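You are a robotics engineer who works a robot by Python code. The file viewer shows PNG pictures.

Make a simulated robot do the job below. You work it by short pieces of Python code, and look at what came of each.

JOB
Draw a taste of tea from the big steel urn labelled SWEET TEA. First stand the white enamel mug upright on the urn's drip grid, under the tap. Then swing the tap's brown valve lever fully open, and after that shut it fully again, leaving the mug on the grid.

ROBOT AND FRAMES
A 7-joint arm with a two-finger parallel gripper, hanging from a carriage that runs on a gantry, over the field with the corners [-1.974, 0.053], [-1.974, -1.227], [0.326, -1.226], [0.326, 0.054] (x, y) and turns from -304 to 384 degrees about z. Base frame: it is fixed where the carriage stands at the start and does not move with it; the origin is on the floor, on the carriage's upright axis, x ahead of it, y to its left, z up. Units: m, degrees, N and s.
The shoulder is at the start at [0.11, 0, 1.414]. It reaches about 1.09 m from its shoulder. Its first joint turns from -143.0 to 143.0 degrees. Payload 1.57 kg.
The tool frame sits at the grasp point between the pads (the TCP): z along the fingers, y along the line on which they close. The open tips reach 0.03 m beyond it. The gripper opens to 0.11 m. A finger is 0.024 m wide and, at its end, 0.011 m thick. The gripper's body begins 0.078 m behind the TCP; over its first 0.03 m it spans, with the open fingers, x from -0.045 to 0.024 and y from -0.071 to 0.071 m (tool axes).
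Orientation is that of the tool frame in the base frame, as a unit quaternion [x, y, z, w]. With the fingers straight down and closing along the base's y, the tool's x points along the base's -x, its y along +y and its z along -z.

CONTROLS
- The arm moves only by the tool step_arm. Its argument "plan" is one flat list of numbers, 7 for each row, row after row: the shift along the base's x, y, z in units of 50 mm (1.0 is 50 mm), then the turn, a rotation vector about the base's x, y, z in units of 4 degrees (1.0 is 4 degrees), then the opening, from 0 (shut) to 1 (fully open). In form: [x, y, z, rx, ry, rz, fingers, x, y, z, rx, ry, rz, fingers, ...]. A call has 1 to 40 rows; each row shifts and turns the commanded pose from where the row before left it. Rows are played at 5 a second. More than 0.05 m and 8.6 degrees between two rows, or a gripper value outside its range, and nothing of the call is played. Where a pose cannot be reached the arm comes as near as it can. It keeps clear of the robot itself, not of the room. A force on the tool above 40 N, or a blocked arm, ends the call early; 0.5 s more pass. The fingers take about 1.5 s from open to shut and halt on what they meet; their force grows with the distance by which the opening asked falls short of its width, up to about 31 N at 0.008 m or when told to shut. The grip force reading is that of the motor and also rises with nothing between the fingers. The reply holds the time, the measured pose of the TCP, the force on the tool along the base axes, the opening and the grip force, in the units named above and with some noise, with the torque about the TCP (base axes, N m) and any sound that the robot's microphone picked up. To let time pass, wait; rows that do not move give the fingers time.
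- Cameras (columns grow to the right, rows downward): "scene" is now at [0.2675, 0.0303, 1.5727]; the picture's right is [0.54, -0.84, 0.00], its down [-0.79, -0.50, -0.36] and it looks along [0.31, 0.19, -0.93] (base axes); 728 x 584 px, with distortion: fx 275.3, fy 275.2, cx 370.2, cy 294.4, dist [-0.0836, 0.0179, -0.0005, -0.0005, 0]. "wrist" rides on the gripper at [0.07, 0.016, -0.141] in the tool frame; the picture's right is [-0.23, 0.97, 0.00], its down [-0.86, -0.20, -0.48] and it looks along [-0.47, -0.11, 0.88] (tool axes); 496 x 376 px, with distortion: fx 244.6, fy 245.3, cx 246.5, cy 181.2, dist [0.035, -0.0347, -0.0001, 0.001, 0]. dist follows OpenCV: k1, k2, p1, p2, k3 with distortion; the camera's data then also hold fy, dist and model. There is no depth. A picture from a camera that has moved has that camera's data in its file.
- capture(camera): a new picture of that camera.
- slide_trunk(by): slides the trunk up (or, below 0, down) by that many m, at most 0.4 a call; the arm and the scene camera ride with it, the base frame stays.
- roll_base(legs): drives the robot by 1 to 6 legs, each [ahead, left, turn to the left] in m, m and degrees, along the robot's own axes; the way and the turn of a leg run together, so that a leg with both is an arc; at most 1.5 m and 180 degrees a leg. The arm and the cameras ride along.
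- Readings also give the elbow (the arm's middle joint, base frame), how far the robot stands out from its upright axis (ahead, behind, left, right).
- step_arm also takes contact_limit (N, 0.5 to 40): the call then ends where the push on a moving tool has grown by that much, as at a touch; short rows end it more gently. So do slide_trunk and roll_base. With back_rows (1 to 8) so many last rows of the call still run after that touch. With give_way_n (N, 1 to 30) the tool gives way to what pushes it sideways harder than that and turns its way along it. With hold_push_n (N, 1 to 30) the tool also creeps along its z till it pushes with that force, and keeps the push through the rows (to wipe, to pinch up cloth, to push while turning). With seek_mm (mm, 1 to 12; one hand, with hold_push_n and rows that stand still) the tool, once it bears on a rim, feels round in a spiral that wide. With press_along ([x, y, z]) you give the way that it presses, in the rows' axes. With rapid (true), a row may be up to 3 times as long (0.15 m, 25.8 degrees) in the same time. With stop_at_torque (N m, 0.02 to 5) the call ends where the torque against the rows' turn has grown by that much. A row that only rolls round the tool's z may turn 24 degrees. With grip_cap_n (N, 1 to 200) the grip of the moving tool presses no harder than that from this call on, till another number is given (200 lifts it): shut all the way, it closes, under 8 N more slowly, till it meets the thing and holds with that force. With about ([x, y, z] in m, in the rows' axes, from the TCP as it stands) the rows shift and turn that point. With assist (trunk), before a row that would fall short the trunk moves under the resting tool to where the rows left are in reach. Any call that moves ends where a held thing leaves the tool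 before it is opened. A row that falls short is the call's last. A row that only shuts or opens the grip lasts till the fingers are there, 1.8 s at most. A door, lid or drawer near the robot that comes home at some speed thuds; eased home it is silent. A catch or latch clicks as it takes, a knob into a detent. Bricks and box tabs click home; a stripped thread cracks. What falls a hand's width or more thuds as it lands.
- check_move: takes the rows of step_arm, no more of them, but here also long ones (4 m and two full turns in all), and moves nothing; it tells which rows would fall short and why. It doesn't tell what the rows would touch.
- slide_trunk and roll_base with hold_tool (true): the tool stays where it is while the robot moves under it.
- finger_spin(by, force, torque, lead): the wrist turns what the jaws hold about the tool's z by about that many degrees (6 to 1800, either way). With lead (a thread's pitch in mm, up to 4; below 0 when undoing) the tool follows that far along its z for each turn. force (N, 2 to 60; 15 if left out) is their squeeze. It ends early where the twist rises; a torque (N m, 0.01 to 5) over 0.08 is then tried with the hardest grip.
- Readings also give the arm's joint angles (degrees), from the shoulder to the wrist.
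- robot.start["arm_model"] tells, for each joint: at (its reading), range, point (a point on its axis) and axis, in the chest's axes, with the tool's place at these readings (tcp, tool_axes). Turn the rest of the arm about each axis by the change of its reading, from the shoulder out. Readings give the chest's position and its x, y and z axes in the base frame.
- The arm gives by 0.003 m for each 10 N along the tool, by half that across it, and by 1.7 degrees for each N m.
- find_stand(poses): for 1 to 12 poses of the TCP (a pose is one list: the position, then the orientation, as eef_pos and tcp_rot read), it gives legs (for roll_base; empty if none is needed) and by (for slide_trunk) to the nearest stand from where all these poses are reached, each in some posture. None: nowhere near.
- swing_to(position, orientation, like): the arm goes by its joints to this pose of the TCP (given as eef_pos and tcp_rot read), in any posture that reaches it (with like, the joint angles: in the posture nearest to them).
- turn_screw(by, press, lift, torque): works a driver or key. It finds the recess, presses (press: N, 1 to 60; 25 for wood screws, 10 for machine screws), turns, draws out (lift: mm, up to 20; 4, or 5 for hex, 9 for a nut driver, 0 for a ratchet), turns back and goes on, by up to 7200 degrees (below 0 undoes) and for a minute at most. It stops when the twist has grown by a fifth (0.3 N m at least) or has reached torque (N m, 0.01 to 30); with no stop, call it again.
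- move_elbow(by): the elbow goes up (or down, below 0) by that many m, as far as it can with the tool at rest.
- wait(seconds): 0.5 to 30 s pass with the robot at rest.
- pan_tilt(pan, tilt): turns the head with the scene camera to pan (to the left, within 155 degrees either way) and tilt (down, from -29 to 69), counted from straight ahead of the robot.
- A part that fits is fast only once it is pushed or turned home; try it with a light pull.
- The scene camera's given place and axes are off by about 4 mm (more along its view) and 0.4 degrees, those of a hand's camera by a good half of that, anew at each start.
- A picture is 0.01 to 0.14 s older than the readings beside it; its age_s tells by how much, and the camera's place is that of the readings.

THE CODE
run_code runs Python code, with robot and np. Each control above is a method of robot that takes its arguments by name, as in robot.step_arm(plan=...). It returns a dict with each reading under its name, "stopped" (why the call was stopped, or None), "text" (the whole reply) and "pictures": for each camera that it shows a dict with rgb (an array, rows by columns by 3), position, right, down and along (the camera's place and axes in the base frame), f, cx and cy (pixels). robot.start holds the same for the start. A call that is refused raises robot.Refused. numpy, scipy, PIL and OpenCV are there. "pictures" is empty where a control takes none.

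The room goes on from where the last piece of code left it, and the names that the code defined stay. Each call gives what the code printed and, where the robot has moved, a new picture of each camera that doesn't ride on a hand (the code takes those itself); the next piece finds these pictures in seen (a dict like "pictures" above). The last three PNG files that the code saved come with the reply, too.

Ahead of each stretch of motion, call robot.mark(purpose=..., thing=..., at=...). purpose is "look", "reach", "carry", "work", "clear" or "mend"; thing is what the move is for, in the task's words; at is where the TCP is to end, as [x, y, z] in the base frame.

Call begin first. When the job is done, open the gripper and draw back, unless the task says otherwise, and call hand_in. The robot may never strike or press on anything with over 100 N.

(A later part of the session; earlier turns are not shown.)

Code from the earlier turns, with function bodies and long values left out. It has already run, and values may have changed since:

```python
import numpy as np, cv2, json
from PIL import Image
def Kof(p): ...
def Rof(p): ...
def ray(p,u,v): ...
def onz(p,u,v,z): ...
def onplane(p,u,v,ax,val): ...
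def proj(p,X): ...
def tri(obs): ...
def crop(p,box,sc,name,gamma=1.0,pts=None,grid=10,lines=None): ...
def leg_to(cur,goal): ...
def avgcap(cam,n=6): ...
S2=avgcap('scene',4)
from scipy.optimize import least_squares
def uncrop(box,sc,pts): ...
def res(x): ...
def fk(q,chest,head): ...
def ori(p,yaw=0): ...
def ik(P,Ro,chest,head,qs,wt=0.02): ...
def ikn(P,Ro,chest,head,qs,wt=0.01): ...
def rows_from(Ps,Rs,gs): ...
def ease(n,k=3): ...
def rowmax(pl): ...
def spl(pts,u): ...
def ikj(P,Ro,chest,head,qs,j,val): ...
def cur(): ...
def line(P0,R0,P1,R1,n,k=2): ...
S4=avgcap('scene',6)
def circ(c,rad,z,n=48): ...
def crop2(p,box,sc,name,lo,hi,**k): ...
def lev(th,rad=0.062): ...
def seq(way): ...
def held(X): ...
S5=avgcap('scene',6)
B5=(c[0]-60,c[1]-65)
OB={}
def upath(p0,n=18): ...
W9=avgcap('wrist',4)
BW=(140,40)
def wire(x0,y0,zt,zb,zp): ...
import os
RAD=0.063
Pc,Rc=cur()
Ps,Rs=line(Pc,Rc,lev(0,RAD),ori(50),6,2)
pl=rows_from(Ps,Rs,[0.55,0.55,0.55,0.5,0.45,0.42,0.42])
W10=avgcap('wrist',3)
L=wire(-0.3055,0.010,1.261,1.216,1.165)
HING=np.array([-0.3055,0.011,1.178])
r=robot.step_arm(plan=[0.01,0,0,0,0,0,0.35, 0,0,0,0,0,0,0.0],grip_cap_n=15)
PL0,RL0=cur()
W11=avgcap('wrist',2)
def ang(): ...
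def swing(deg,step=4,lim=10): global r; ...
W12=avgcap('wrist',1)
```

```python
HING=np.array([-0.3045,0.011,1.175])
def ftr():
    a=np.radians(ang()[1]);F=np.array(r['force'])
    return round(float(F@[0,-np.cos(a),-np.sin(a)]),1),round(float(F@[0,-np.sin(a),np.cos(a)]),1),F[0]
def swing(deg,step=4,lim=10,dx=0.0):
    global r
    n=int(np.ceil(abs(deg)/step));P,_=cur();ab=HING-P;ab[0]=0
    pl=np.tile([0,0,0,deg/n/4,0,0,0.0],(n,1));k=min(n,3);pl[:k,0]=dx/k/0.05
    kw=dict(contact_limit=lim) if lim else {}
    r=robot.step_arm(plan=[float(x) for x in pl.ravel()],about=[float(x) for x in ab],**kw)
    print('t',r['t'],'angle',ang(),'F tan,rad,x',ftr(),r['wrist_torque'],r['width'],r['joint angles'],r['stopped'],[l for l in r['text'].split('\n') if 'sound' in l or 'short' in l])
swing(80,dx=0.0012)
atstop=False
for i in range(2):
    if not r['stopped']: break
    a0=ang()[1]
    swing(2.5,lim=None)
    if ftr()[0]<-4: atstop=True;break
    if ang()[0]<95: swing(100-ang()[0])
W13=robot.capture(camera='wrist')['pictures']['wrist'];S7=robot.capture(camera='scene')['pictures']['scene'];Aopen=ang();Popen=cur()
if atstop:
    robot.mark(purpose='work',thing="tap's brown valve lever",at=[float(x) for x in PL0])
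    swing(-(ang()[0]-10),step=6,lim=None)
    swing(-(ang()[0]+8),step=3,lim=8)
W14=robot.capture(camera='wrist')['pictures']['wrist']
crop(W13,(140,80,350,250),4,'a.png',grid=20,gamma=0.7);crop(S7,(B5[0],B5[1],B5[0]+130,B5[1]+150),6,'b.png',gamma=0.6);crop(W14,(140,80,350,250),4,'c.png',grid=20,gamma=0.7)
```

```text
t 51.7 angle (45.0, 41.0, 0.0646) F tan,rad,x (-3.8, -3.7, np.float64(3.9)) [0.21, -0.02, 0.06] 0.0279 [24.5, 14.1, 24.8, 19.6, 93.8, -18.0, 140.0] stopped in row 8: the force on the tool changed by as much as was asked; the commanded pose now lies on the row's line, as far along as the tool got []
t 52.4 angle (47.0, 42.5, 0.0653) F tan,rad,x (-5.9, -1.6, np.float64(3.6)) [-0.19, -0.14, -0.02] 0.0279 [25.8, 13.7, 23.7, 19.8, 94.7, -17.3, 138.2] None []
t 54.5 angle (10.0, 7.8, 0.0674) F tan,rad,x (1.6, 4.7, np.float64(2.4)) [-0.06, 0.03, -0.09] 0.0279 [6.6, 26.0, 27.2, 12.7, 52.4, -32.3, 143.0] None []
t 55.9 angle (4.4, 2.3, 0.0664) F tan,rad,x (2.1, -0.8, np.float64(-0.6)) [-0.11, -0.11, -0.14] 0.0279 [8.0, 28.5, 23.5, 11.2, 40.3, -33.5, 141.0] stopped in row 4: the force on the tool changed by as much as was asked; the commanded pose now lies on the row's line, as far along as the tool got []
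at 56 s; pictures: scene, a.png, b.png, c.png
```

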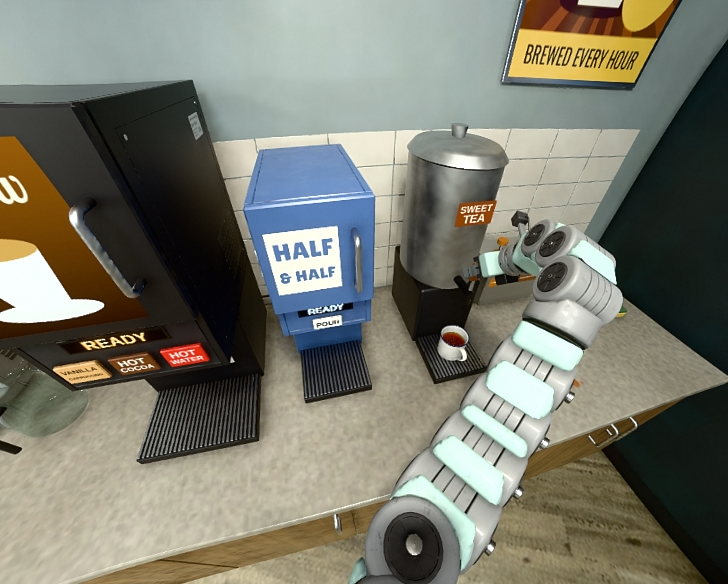

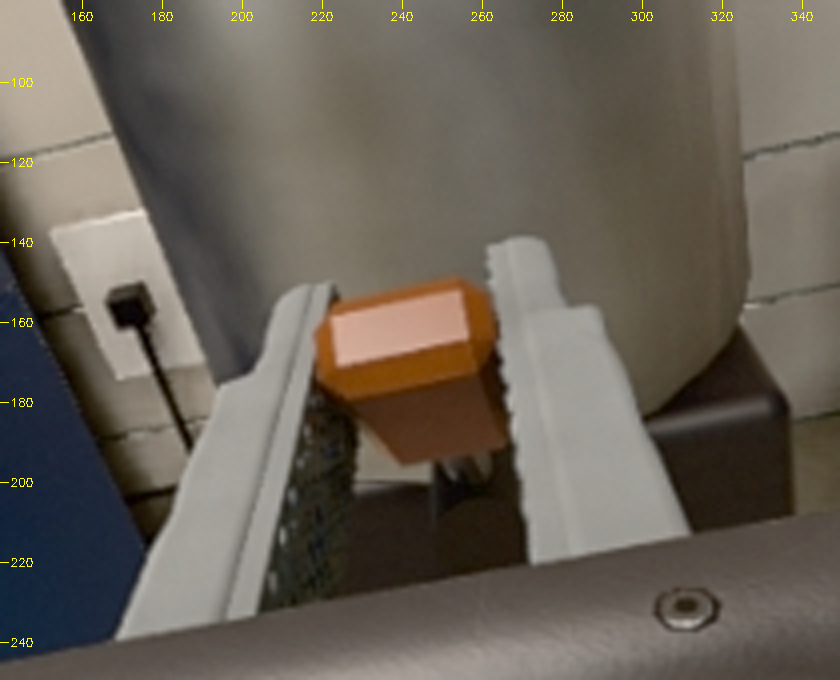

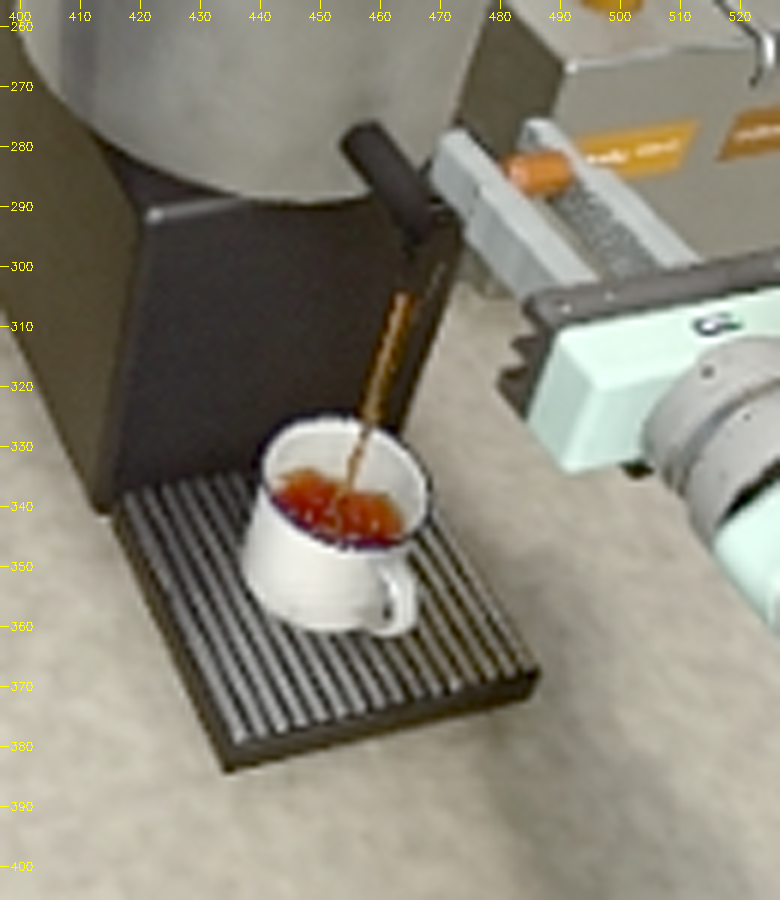

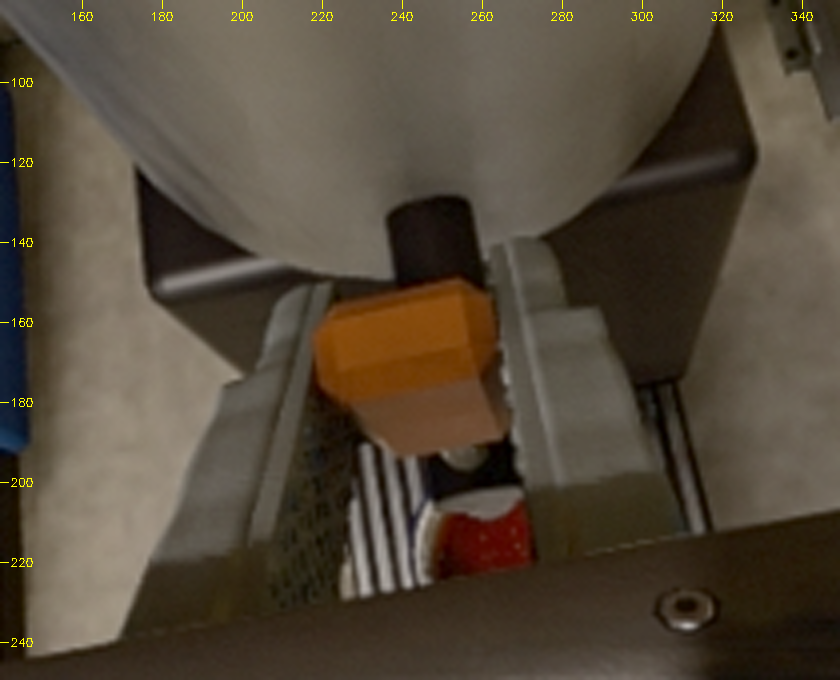

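```python
W15=avgcap('wrist',3);S8=avgcap('scene',3)
BC=(140,80)
tops={'before':(W11,[(335,333),(466,305),(472,356),(340,384)]),'20deg':(W12,[(334,333),(467,304),(472,356),(340,384)]),'open':(W13,[(331,317),(463,289),(469,340),(336,368)]),'now':(W14,[(331,321),(463,293),(469,344),(336,372)])}
for k,(p,pts) in tops.items():
    c=np.mean(uncrop(BC,4,pts),0);d=ray(p,*c);o=np.array(p['position'])
    f=least_squares(lambda t:np.linalg.norm((o+d*t[0]-HING)[1:])-0.086,[0.14]);X=o+d*f.x[0]
    print(k,X,np.degrees(np.arctan2(-(X-HING)[1],(X-HING)[2])).round(1))
crop(W15,(200,135,290,225),10,'a.png',grid=10,gamma=0.7,lines=L);crop(W11,(200,135,290,225),10,'b.png',grid=10,gamma=0.7,lines=L)
crop(S8,(B5[0],B5[1],B5[0]+130,B5[1]+150),6,'c.png',gamma=0.6)
print(r['text'])
```

```text
before [-0.3041  0.012   1.261 ] -0.7
20deg [-0.3058 -0.0169  1.2563] 19.0
open [-0.3034 -0.0453  1.24  ] 40.9
now [-0.3051  0.0103  1.261 ] 0.5
t: 55.9
eef_pos: [-0.3047, 0.0083, 1.2413]
tcp_rot: [0.655, 0.655, 0.266, -0.266]
force: [-0.6, -2.1, -0.9]
wrist_torque: [-0.11, -0.11, -0.14]
width: 0.0279
grip_force: 15.3
joint angles: [8.0, 28.5, 23.5, 11.2, 40.3, -33.5, 141.0]
elbow: [-0.4389, -0.3168, 1.3338]
joints allow a turn about the tool's z of: [50.0, -320.0]
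trunk travel left (down, up): [-0.312, 0.283]
robot x, y, heading: [-0.7278, -0.7543, 86.1]
stands out: [0.821, 0.14, 0.1, 0.447]
chest position: [-0.7265, -0.7571, 1.3741]
chest axes: [[0.0651, 0.9979, -0.0004], [-0.9979, 0.0651, 0.0], [0.0, 0.0004, 1.0]]
head pan, tilt: [-9.9, 42.1]
stopped in row 4: the force on the tool changed by as much as was asked; the commanded pose now lies on the row's line, as far along as the tool got
at 56 s; pictures: a.png, b.png, c.png
```

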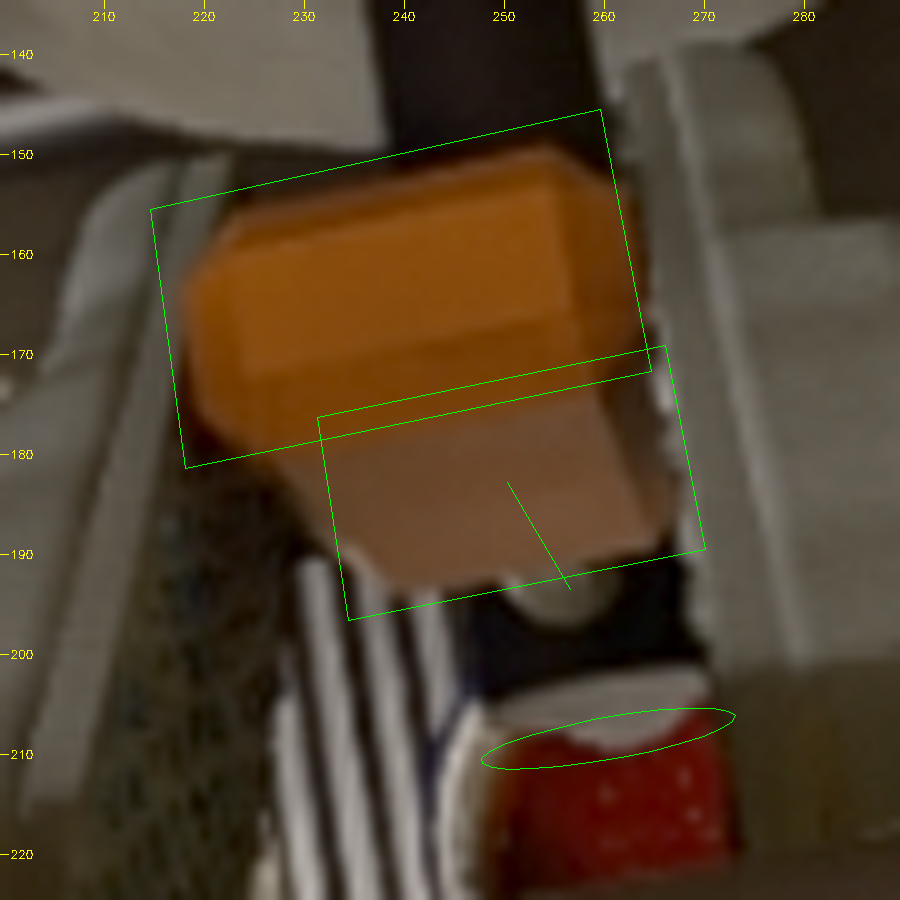

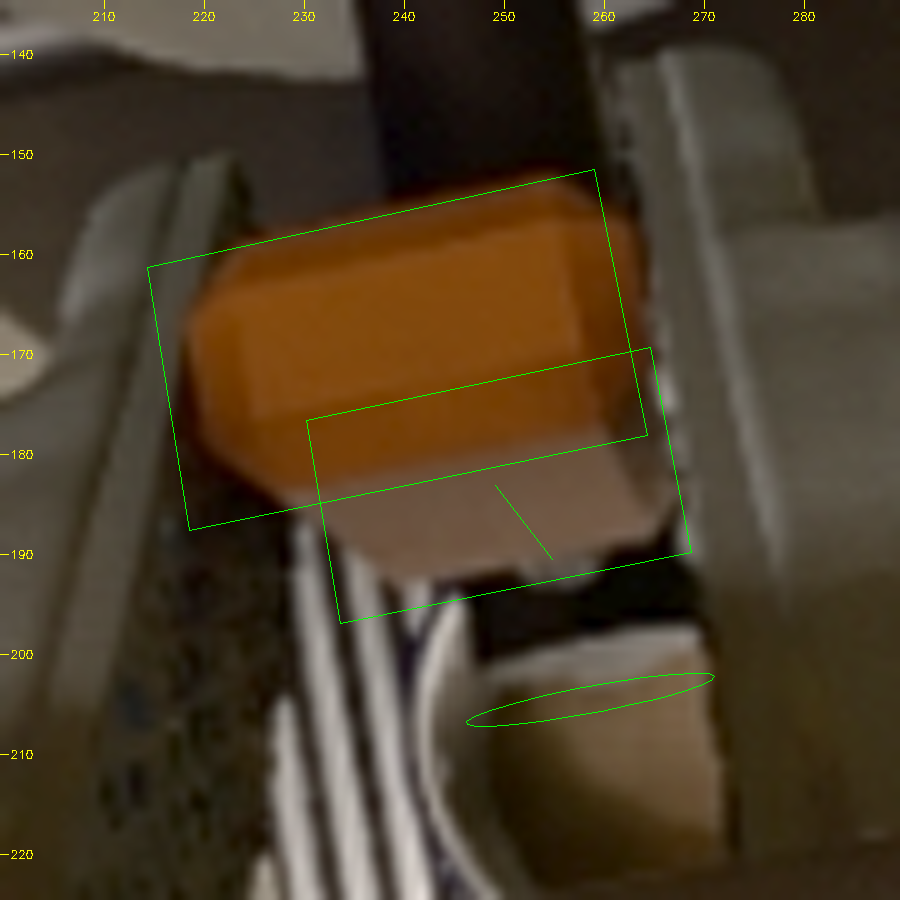

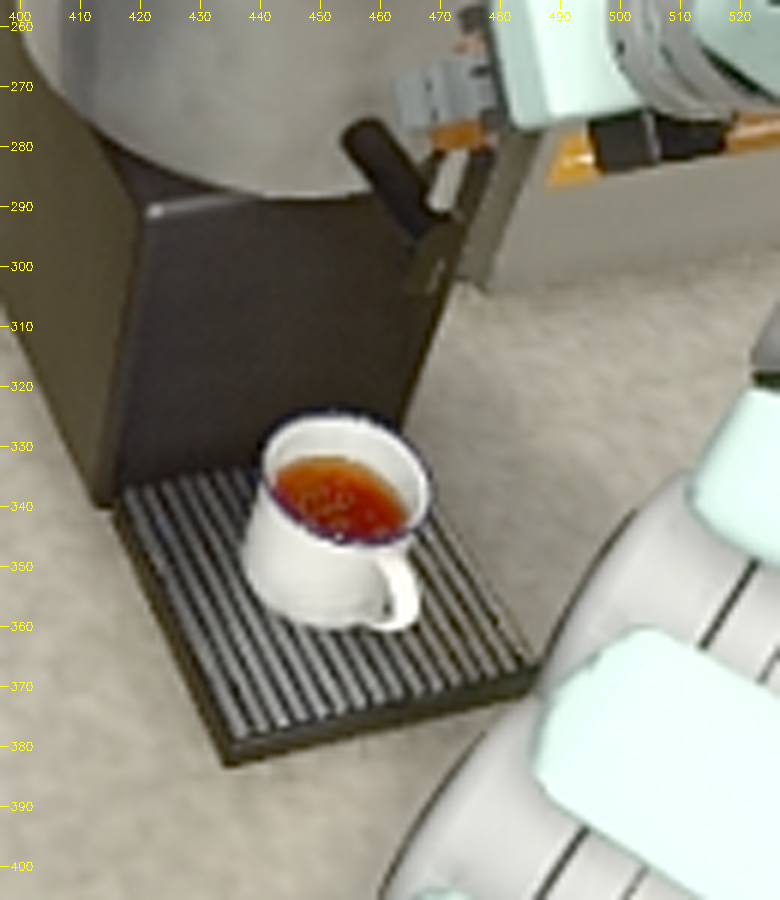

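```python
swing(-2.2,lim=None)
W16=avgcap('wrist',3)
crop(W16,(200,135,290,225),10,'a.png',grid=10,gamma=0.7,lines=L)
```

```text
t 56.6 angle (2.5, 1.3, 0.0665) F tan,rad,x (6.5, 1.3, np.float64(-1.8)) [0.15, -0.01, 0.06] 0.0279 [8.8, 29.3, 22.2, 10.6, 36.6, -33.8, 140.5] None []
at 57 s; pictures: scene, a.png
```

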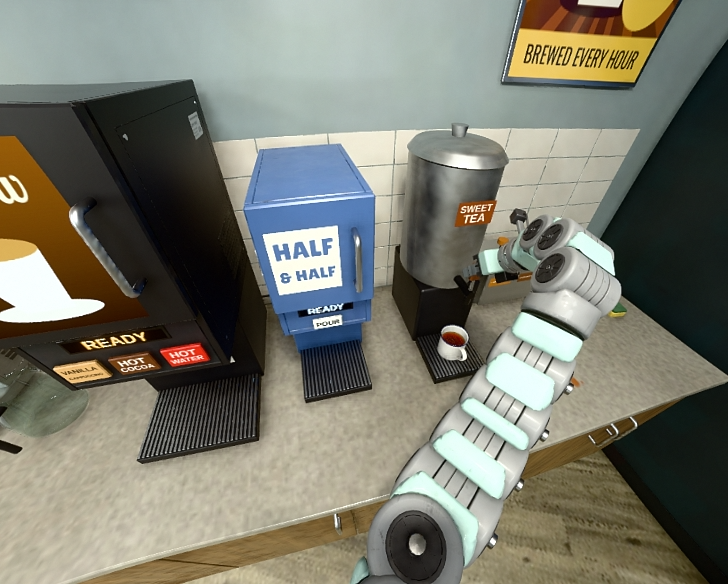

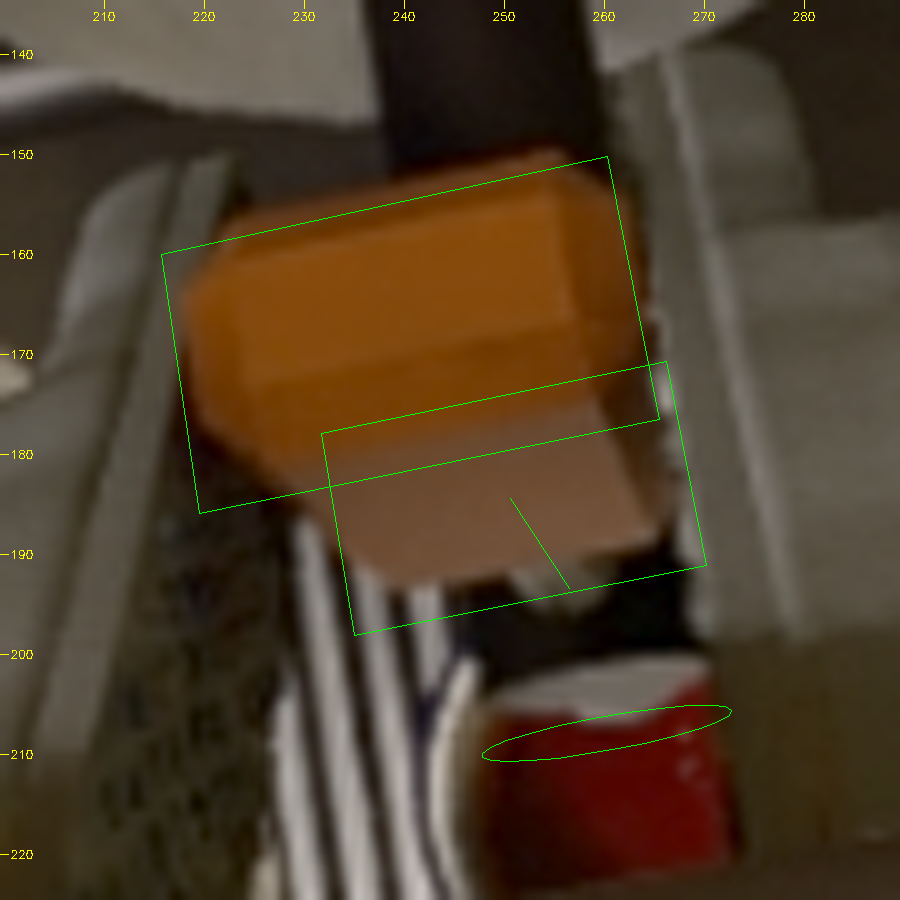

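```python
Pc,Rc=cur();ok=None
for d,p in (([0.0,-0.14,0.02],42),([0.0,-0.13,0.0],45),([0.0,-0.12,0.0],47),([0,-0.10,0.0],47)):
    Ps,Rs=line(Pc,Rc,Pc+d,ori(p),7,2);pl=rows_from(Ps,Rs,1.0)
    t=robot.check_move(plan=pl)['text'];print(d,p,t)
    if t.startswith('every'): ok=pl;break
if ok:
    robot.mark(purpose='clear',thing="tap's brown valve lever",at=[float(x) for x in Ps[-1]])
    r=robot.step_arm(plan=[0,0,0,0,0,0,0.55]+ok);print(r['text'])
    W17=avgcap('wrist',3);S9=avgcap('scene',4)
    crop(W17,(140,10,350,220),5,'a.png',grid=20,gamma=0.7,lines=L);crop(S9,(B5[0],B5[1],B5[0]+130,B5[1]+150),7,'b.png',gamma=0.6,lines=L[:3])
```

```text
[0.0, -0.14, 0.02] 42 every row is in reach
t: 60.1
eef_pos: [-0.3054, -0.1284, 1.2613]
tcp_rot: [0.644, 0.648, 0.287, -0.287]
force: [0.7, -0.7, 1.1]
wrist_torque: [-0.01, 0.02, 0.0]
width: 0.1097
grip_force: 0.0
joint angles: [24.6, 21.9, 30.2, 20.6, 79.8, -36.3, 159.8]
elbow: [-0.379, -0.4619, 1.2842]
joints allow a turn about the tool's z of: [10.0, -330.0]
trunk travel left (down, up): [-0.312, 0.283]
robot x, y, heading: [-0.7278, -0.7543, 86.1]
stands out: [0.689, 0.14, 0.101, 0.455]
chest position: [-0.7265, -0.757, 1.3738]
chest axes: [[0.0651, 0.9979, -0.0001], [-0.9979, 0.0651, 0.0], [0.0, 0.0001, 1.0]]
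head pan, tilt: [-9.9, 42.1]
at 60 s; pictures: scene, a.png, b.png
```

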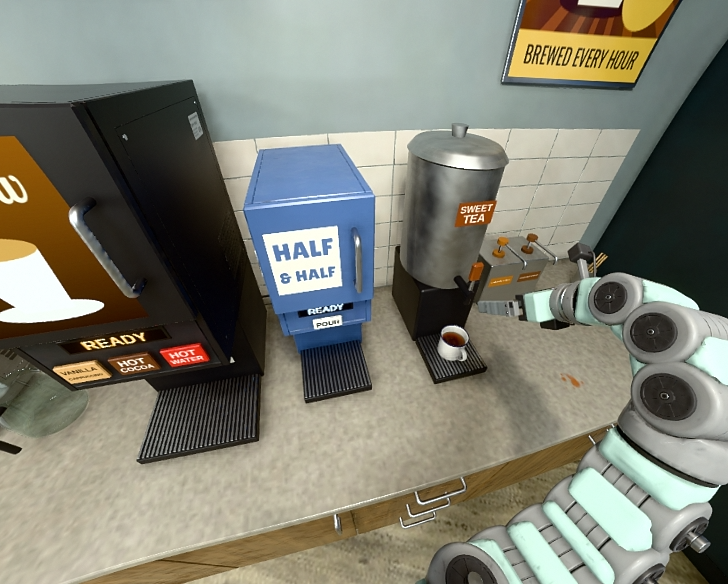

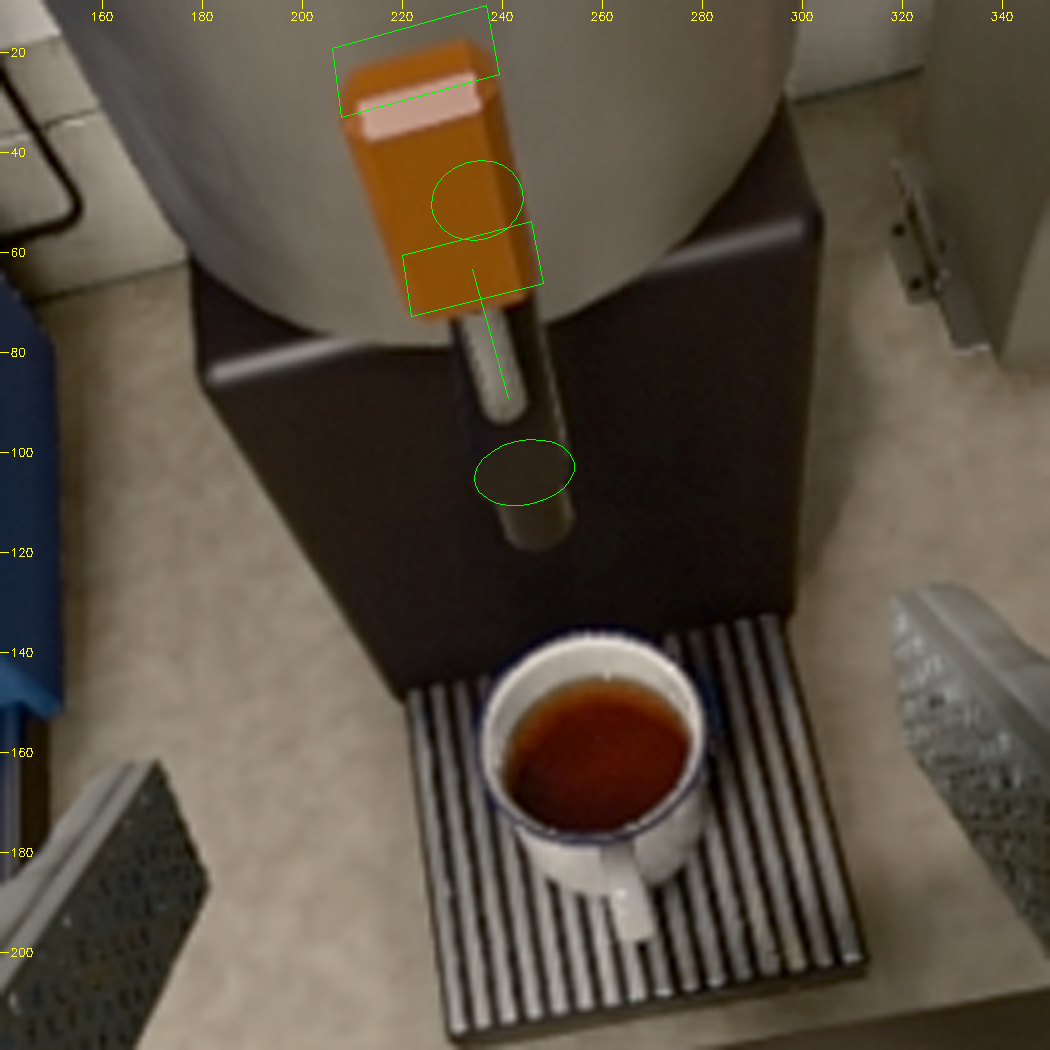

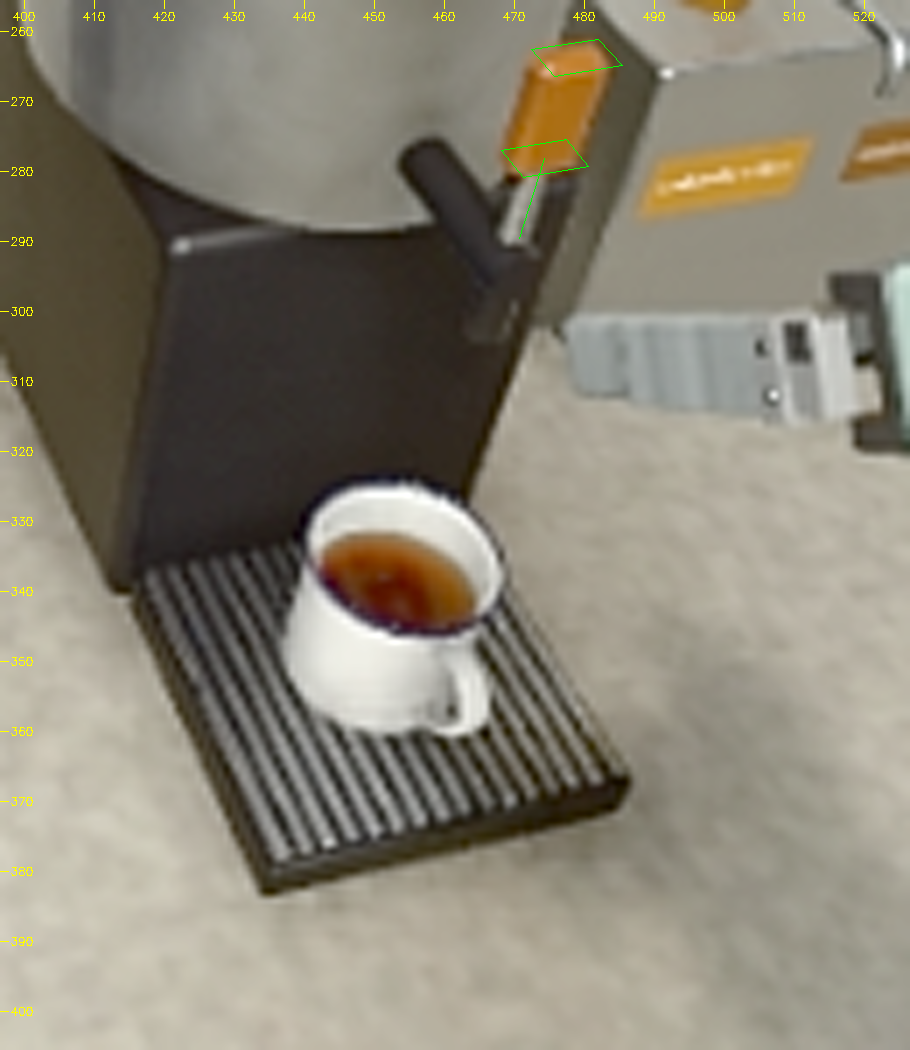

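```python
for nm,p in (('before',S5),('after',S9)):
    c=proj(p,[-0.3065,0.01,1.238])[0];x0,y0=int(c[0])-11,int(c[1])-14
    im=p['rgb'][y0:y0+29,x0:x0+22].astype(np.float32);im=cv2.resize(im,None,fx=8,fy=8,interpolation=cv2.INTER_CUBIC)
    m=(im[...,0]-im[...,2])>70;yy,xx=np.nonzero(m)
    u_,v_=(xx.mean()+.5)/8-.5+x0,(yy.mean()+.5)/8-.5+y0
    print(nm,np.array([u_,v_])-c,m.sum()/64,onz(p,u_,v_,1.238))
```

```text
before [-0.3999 -0.3038] 190.78125 [-0.3068  0.0113  1.238 ]
after [-0.3089 -0.2879] 193.09375 [-0.3067  0.0112  1.238 ]
at 60 s; pictures: none, as the robot has not moved
```

Request:
hand_in()

```text
Handed in.
```

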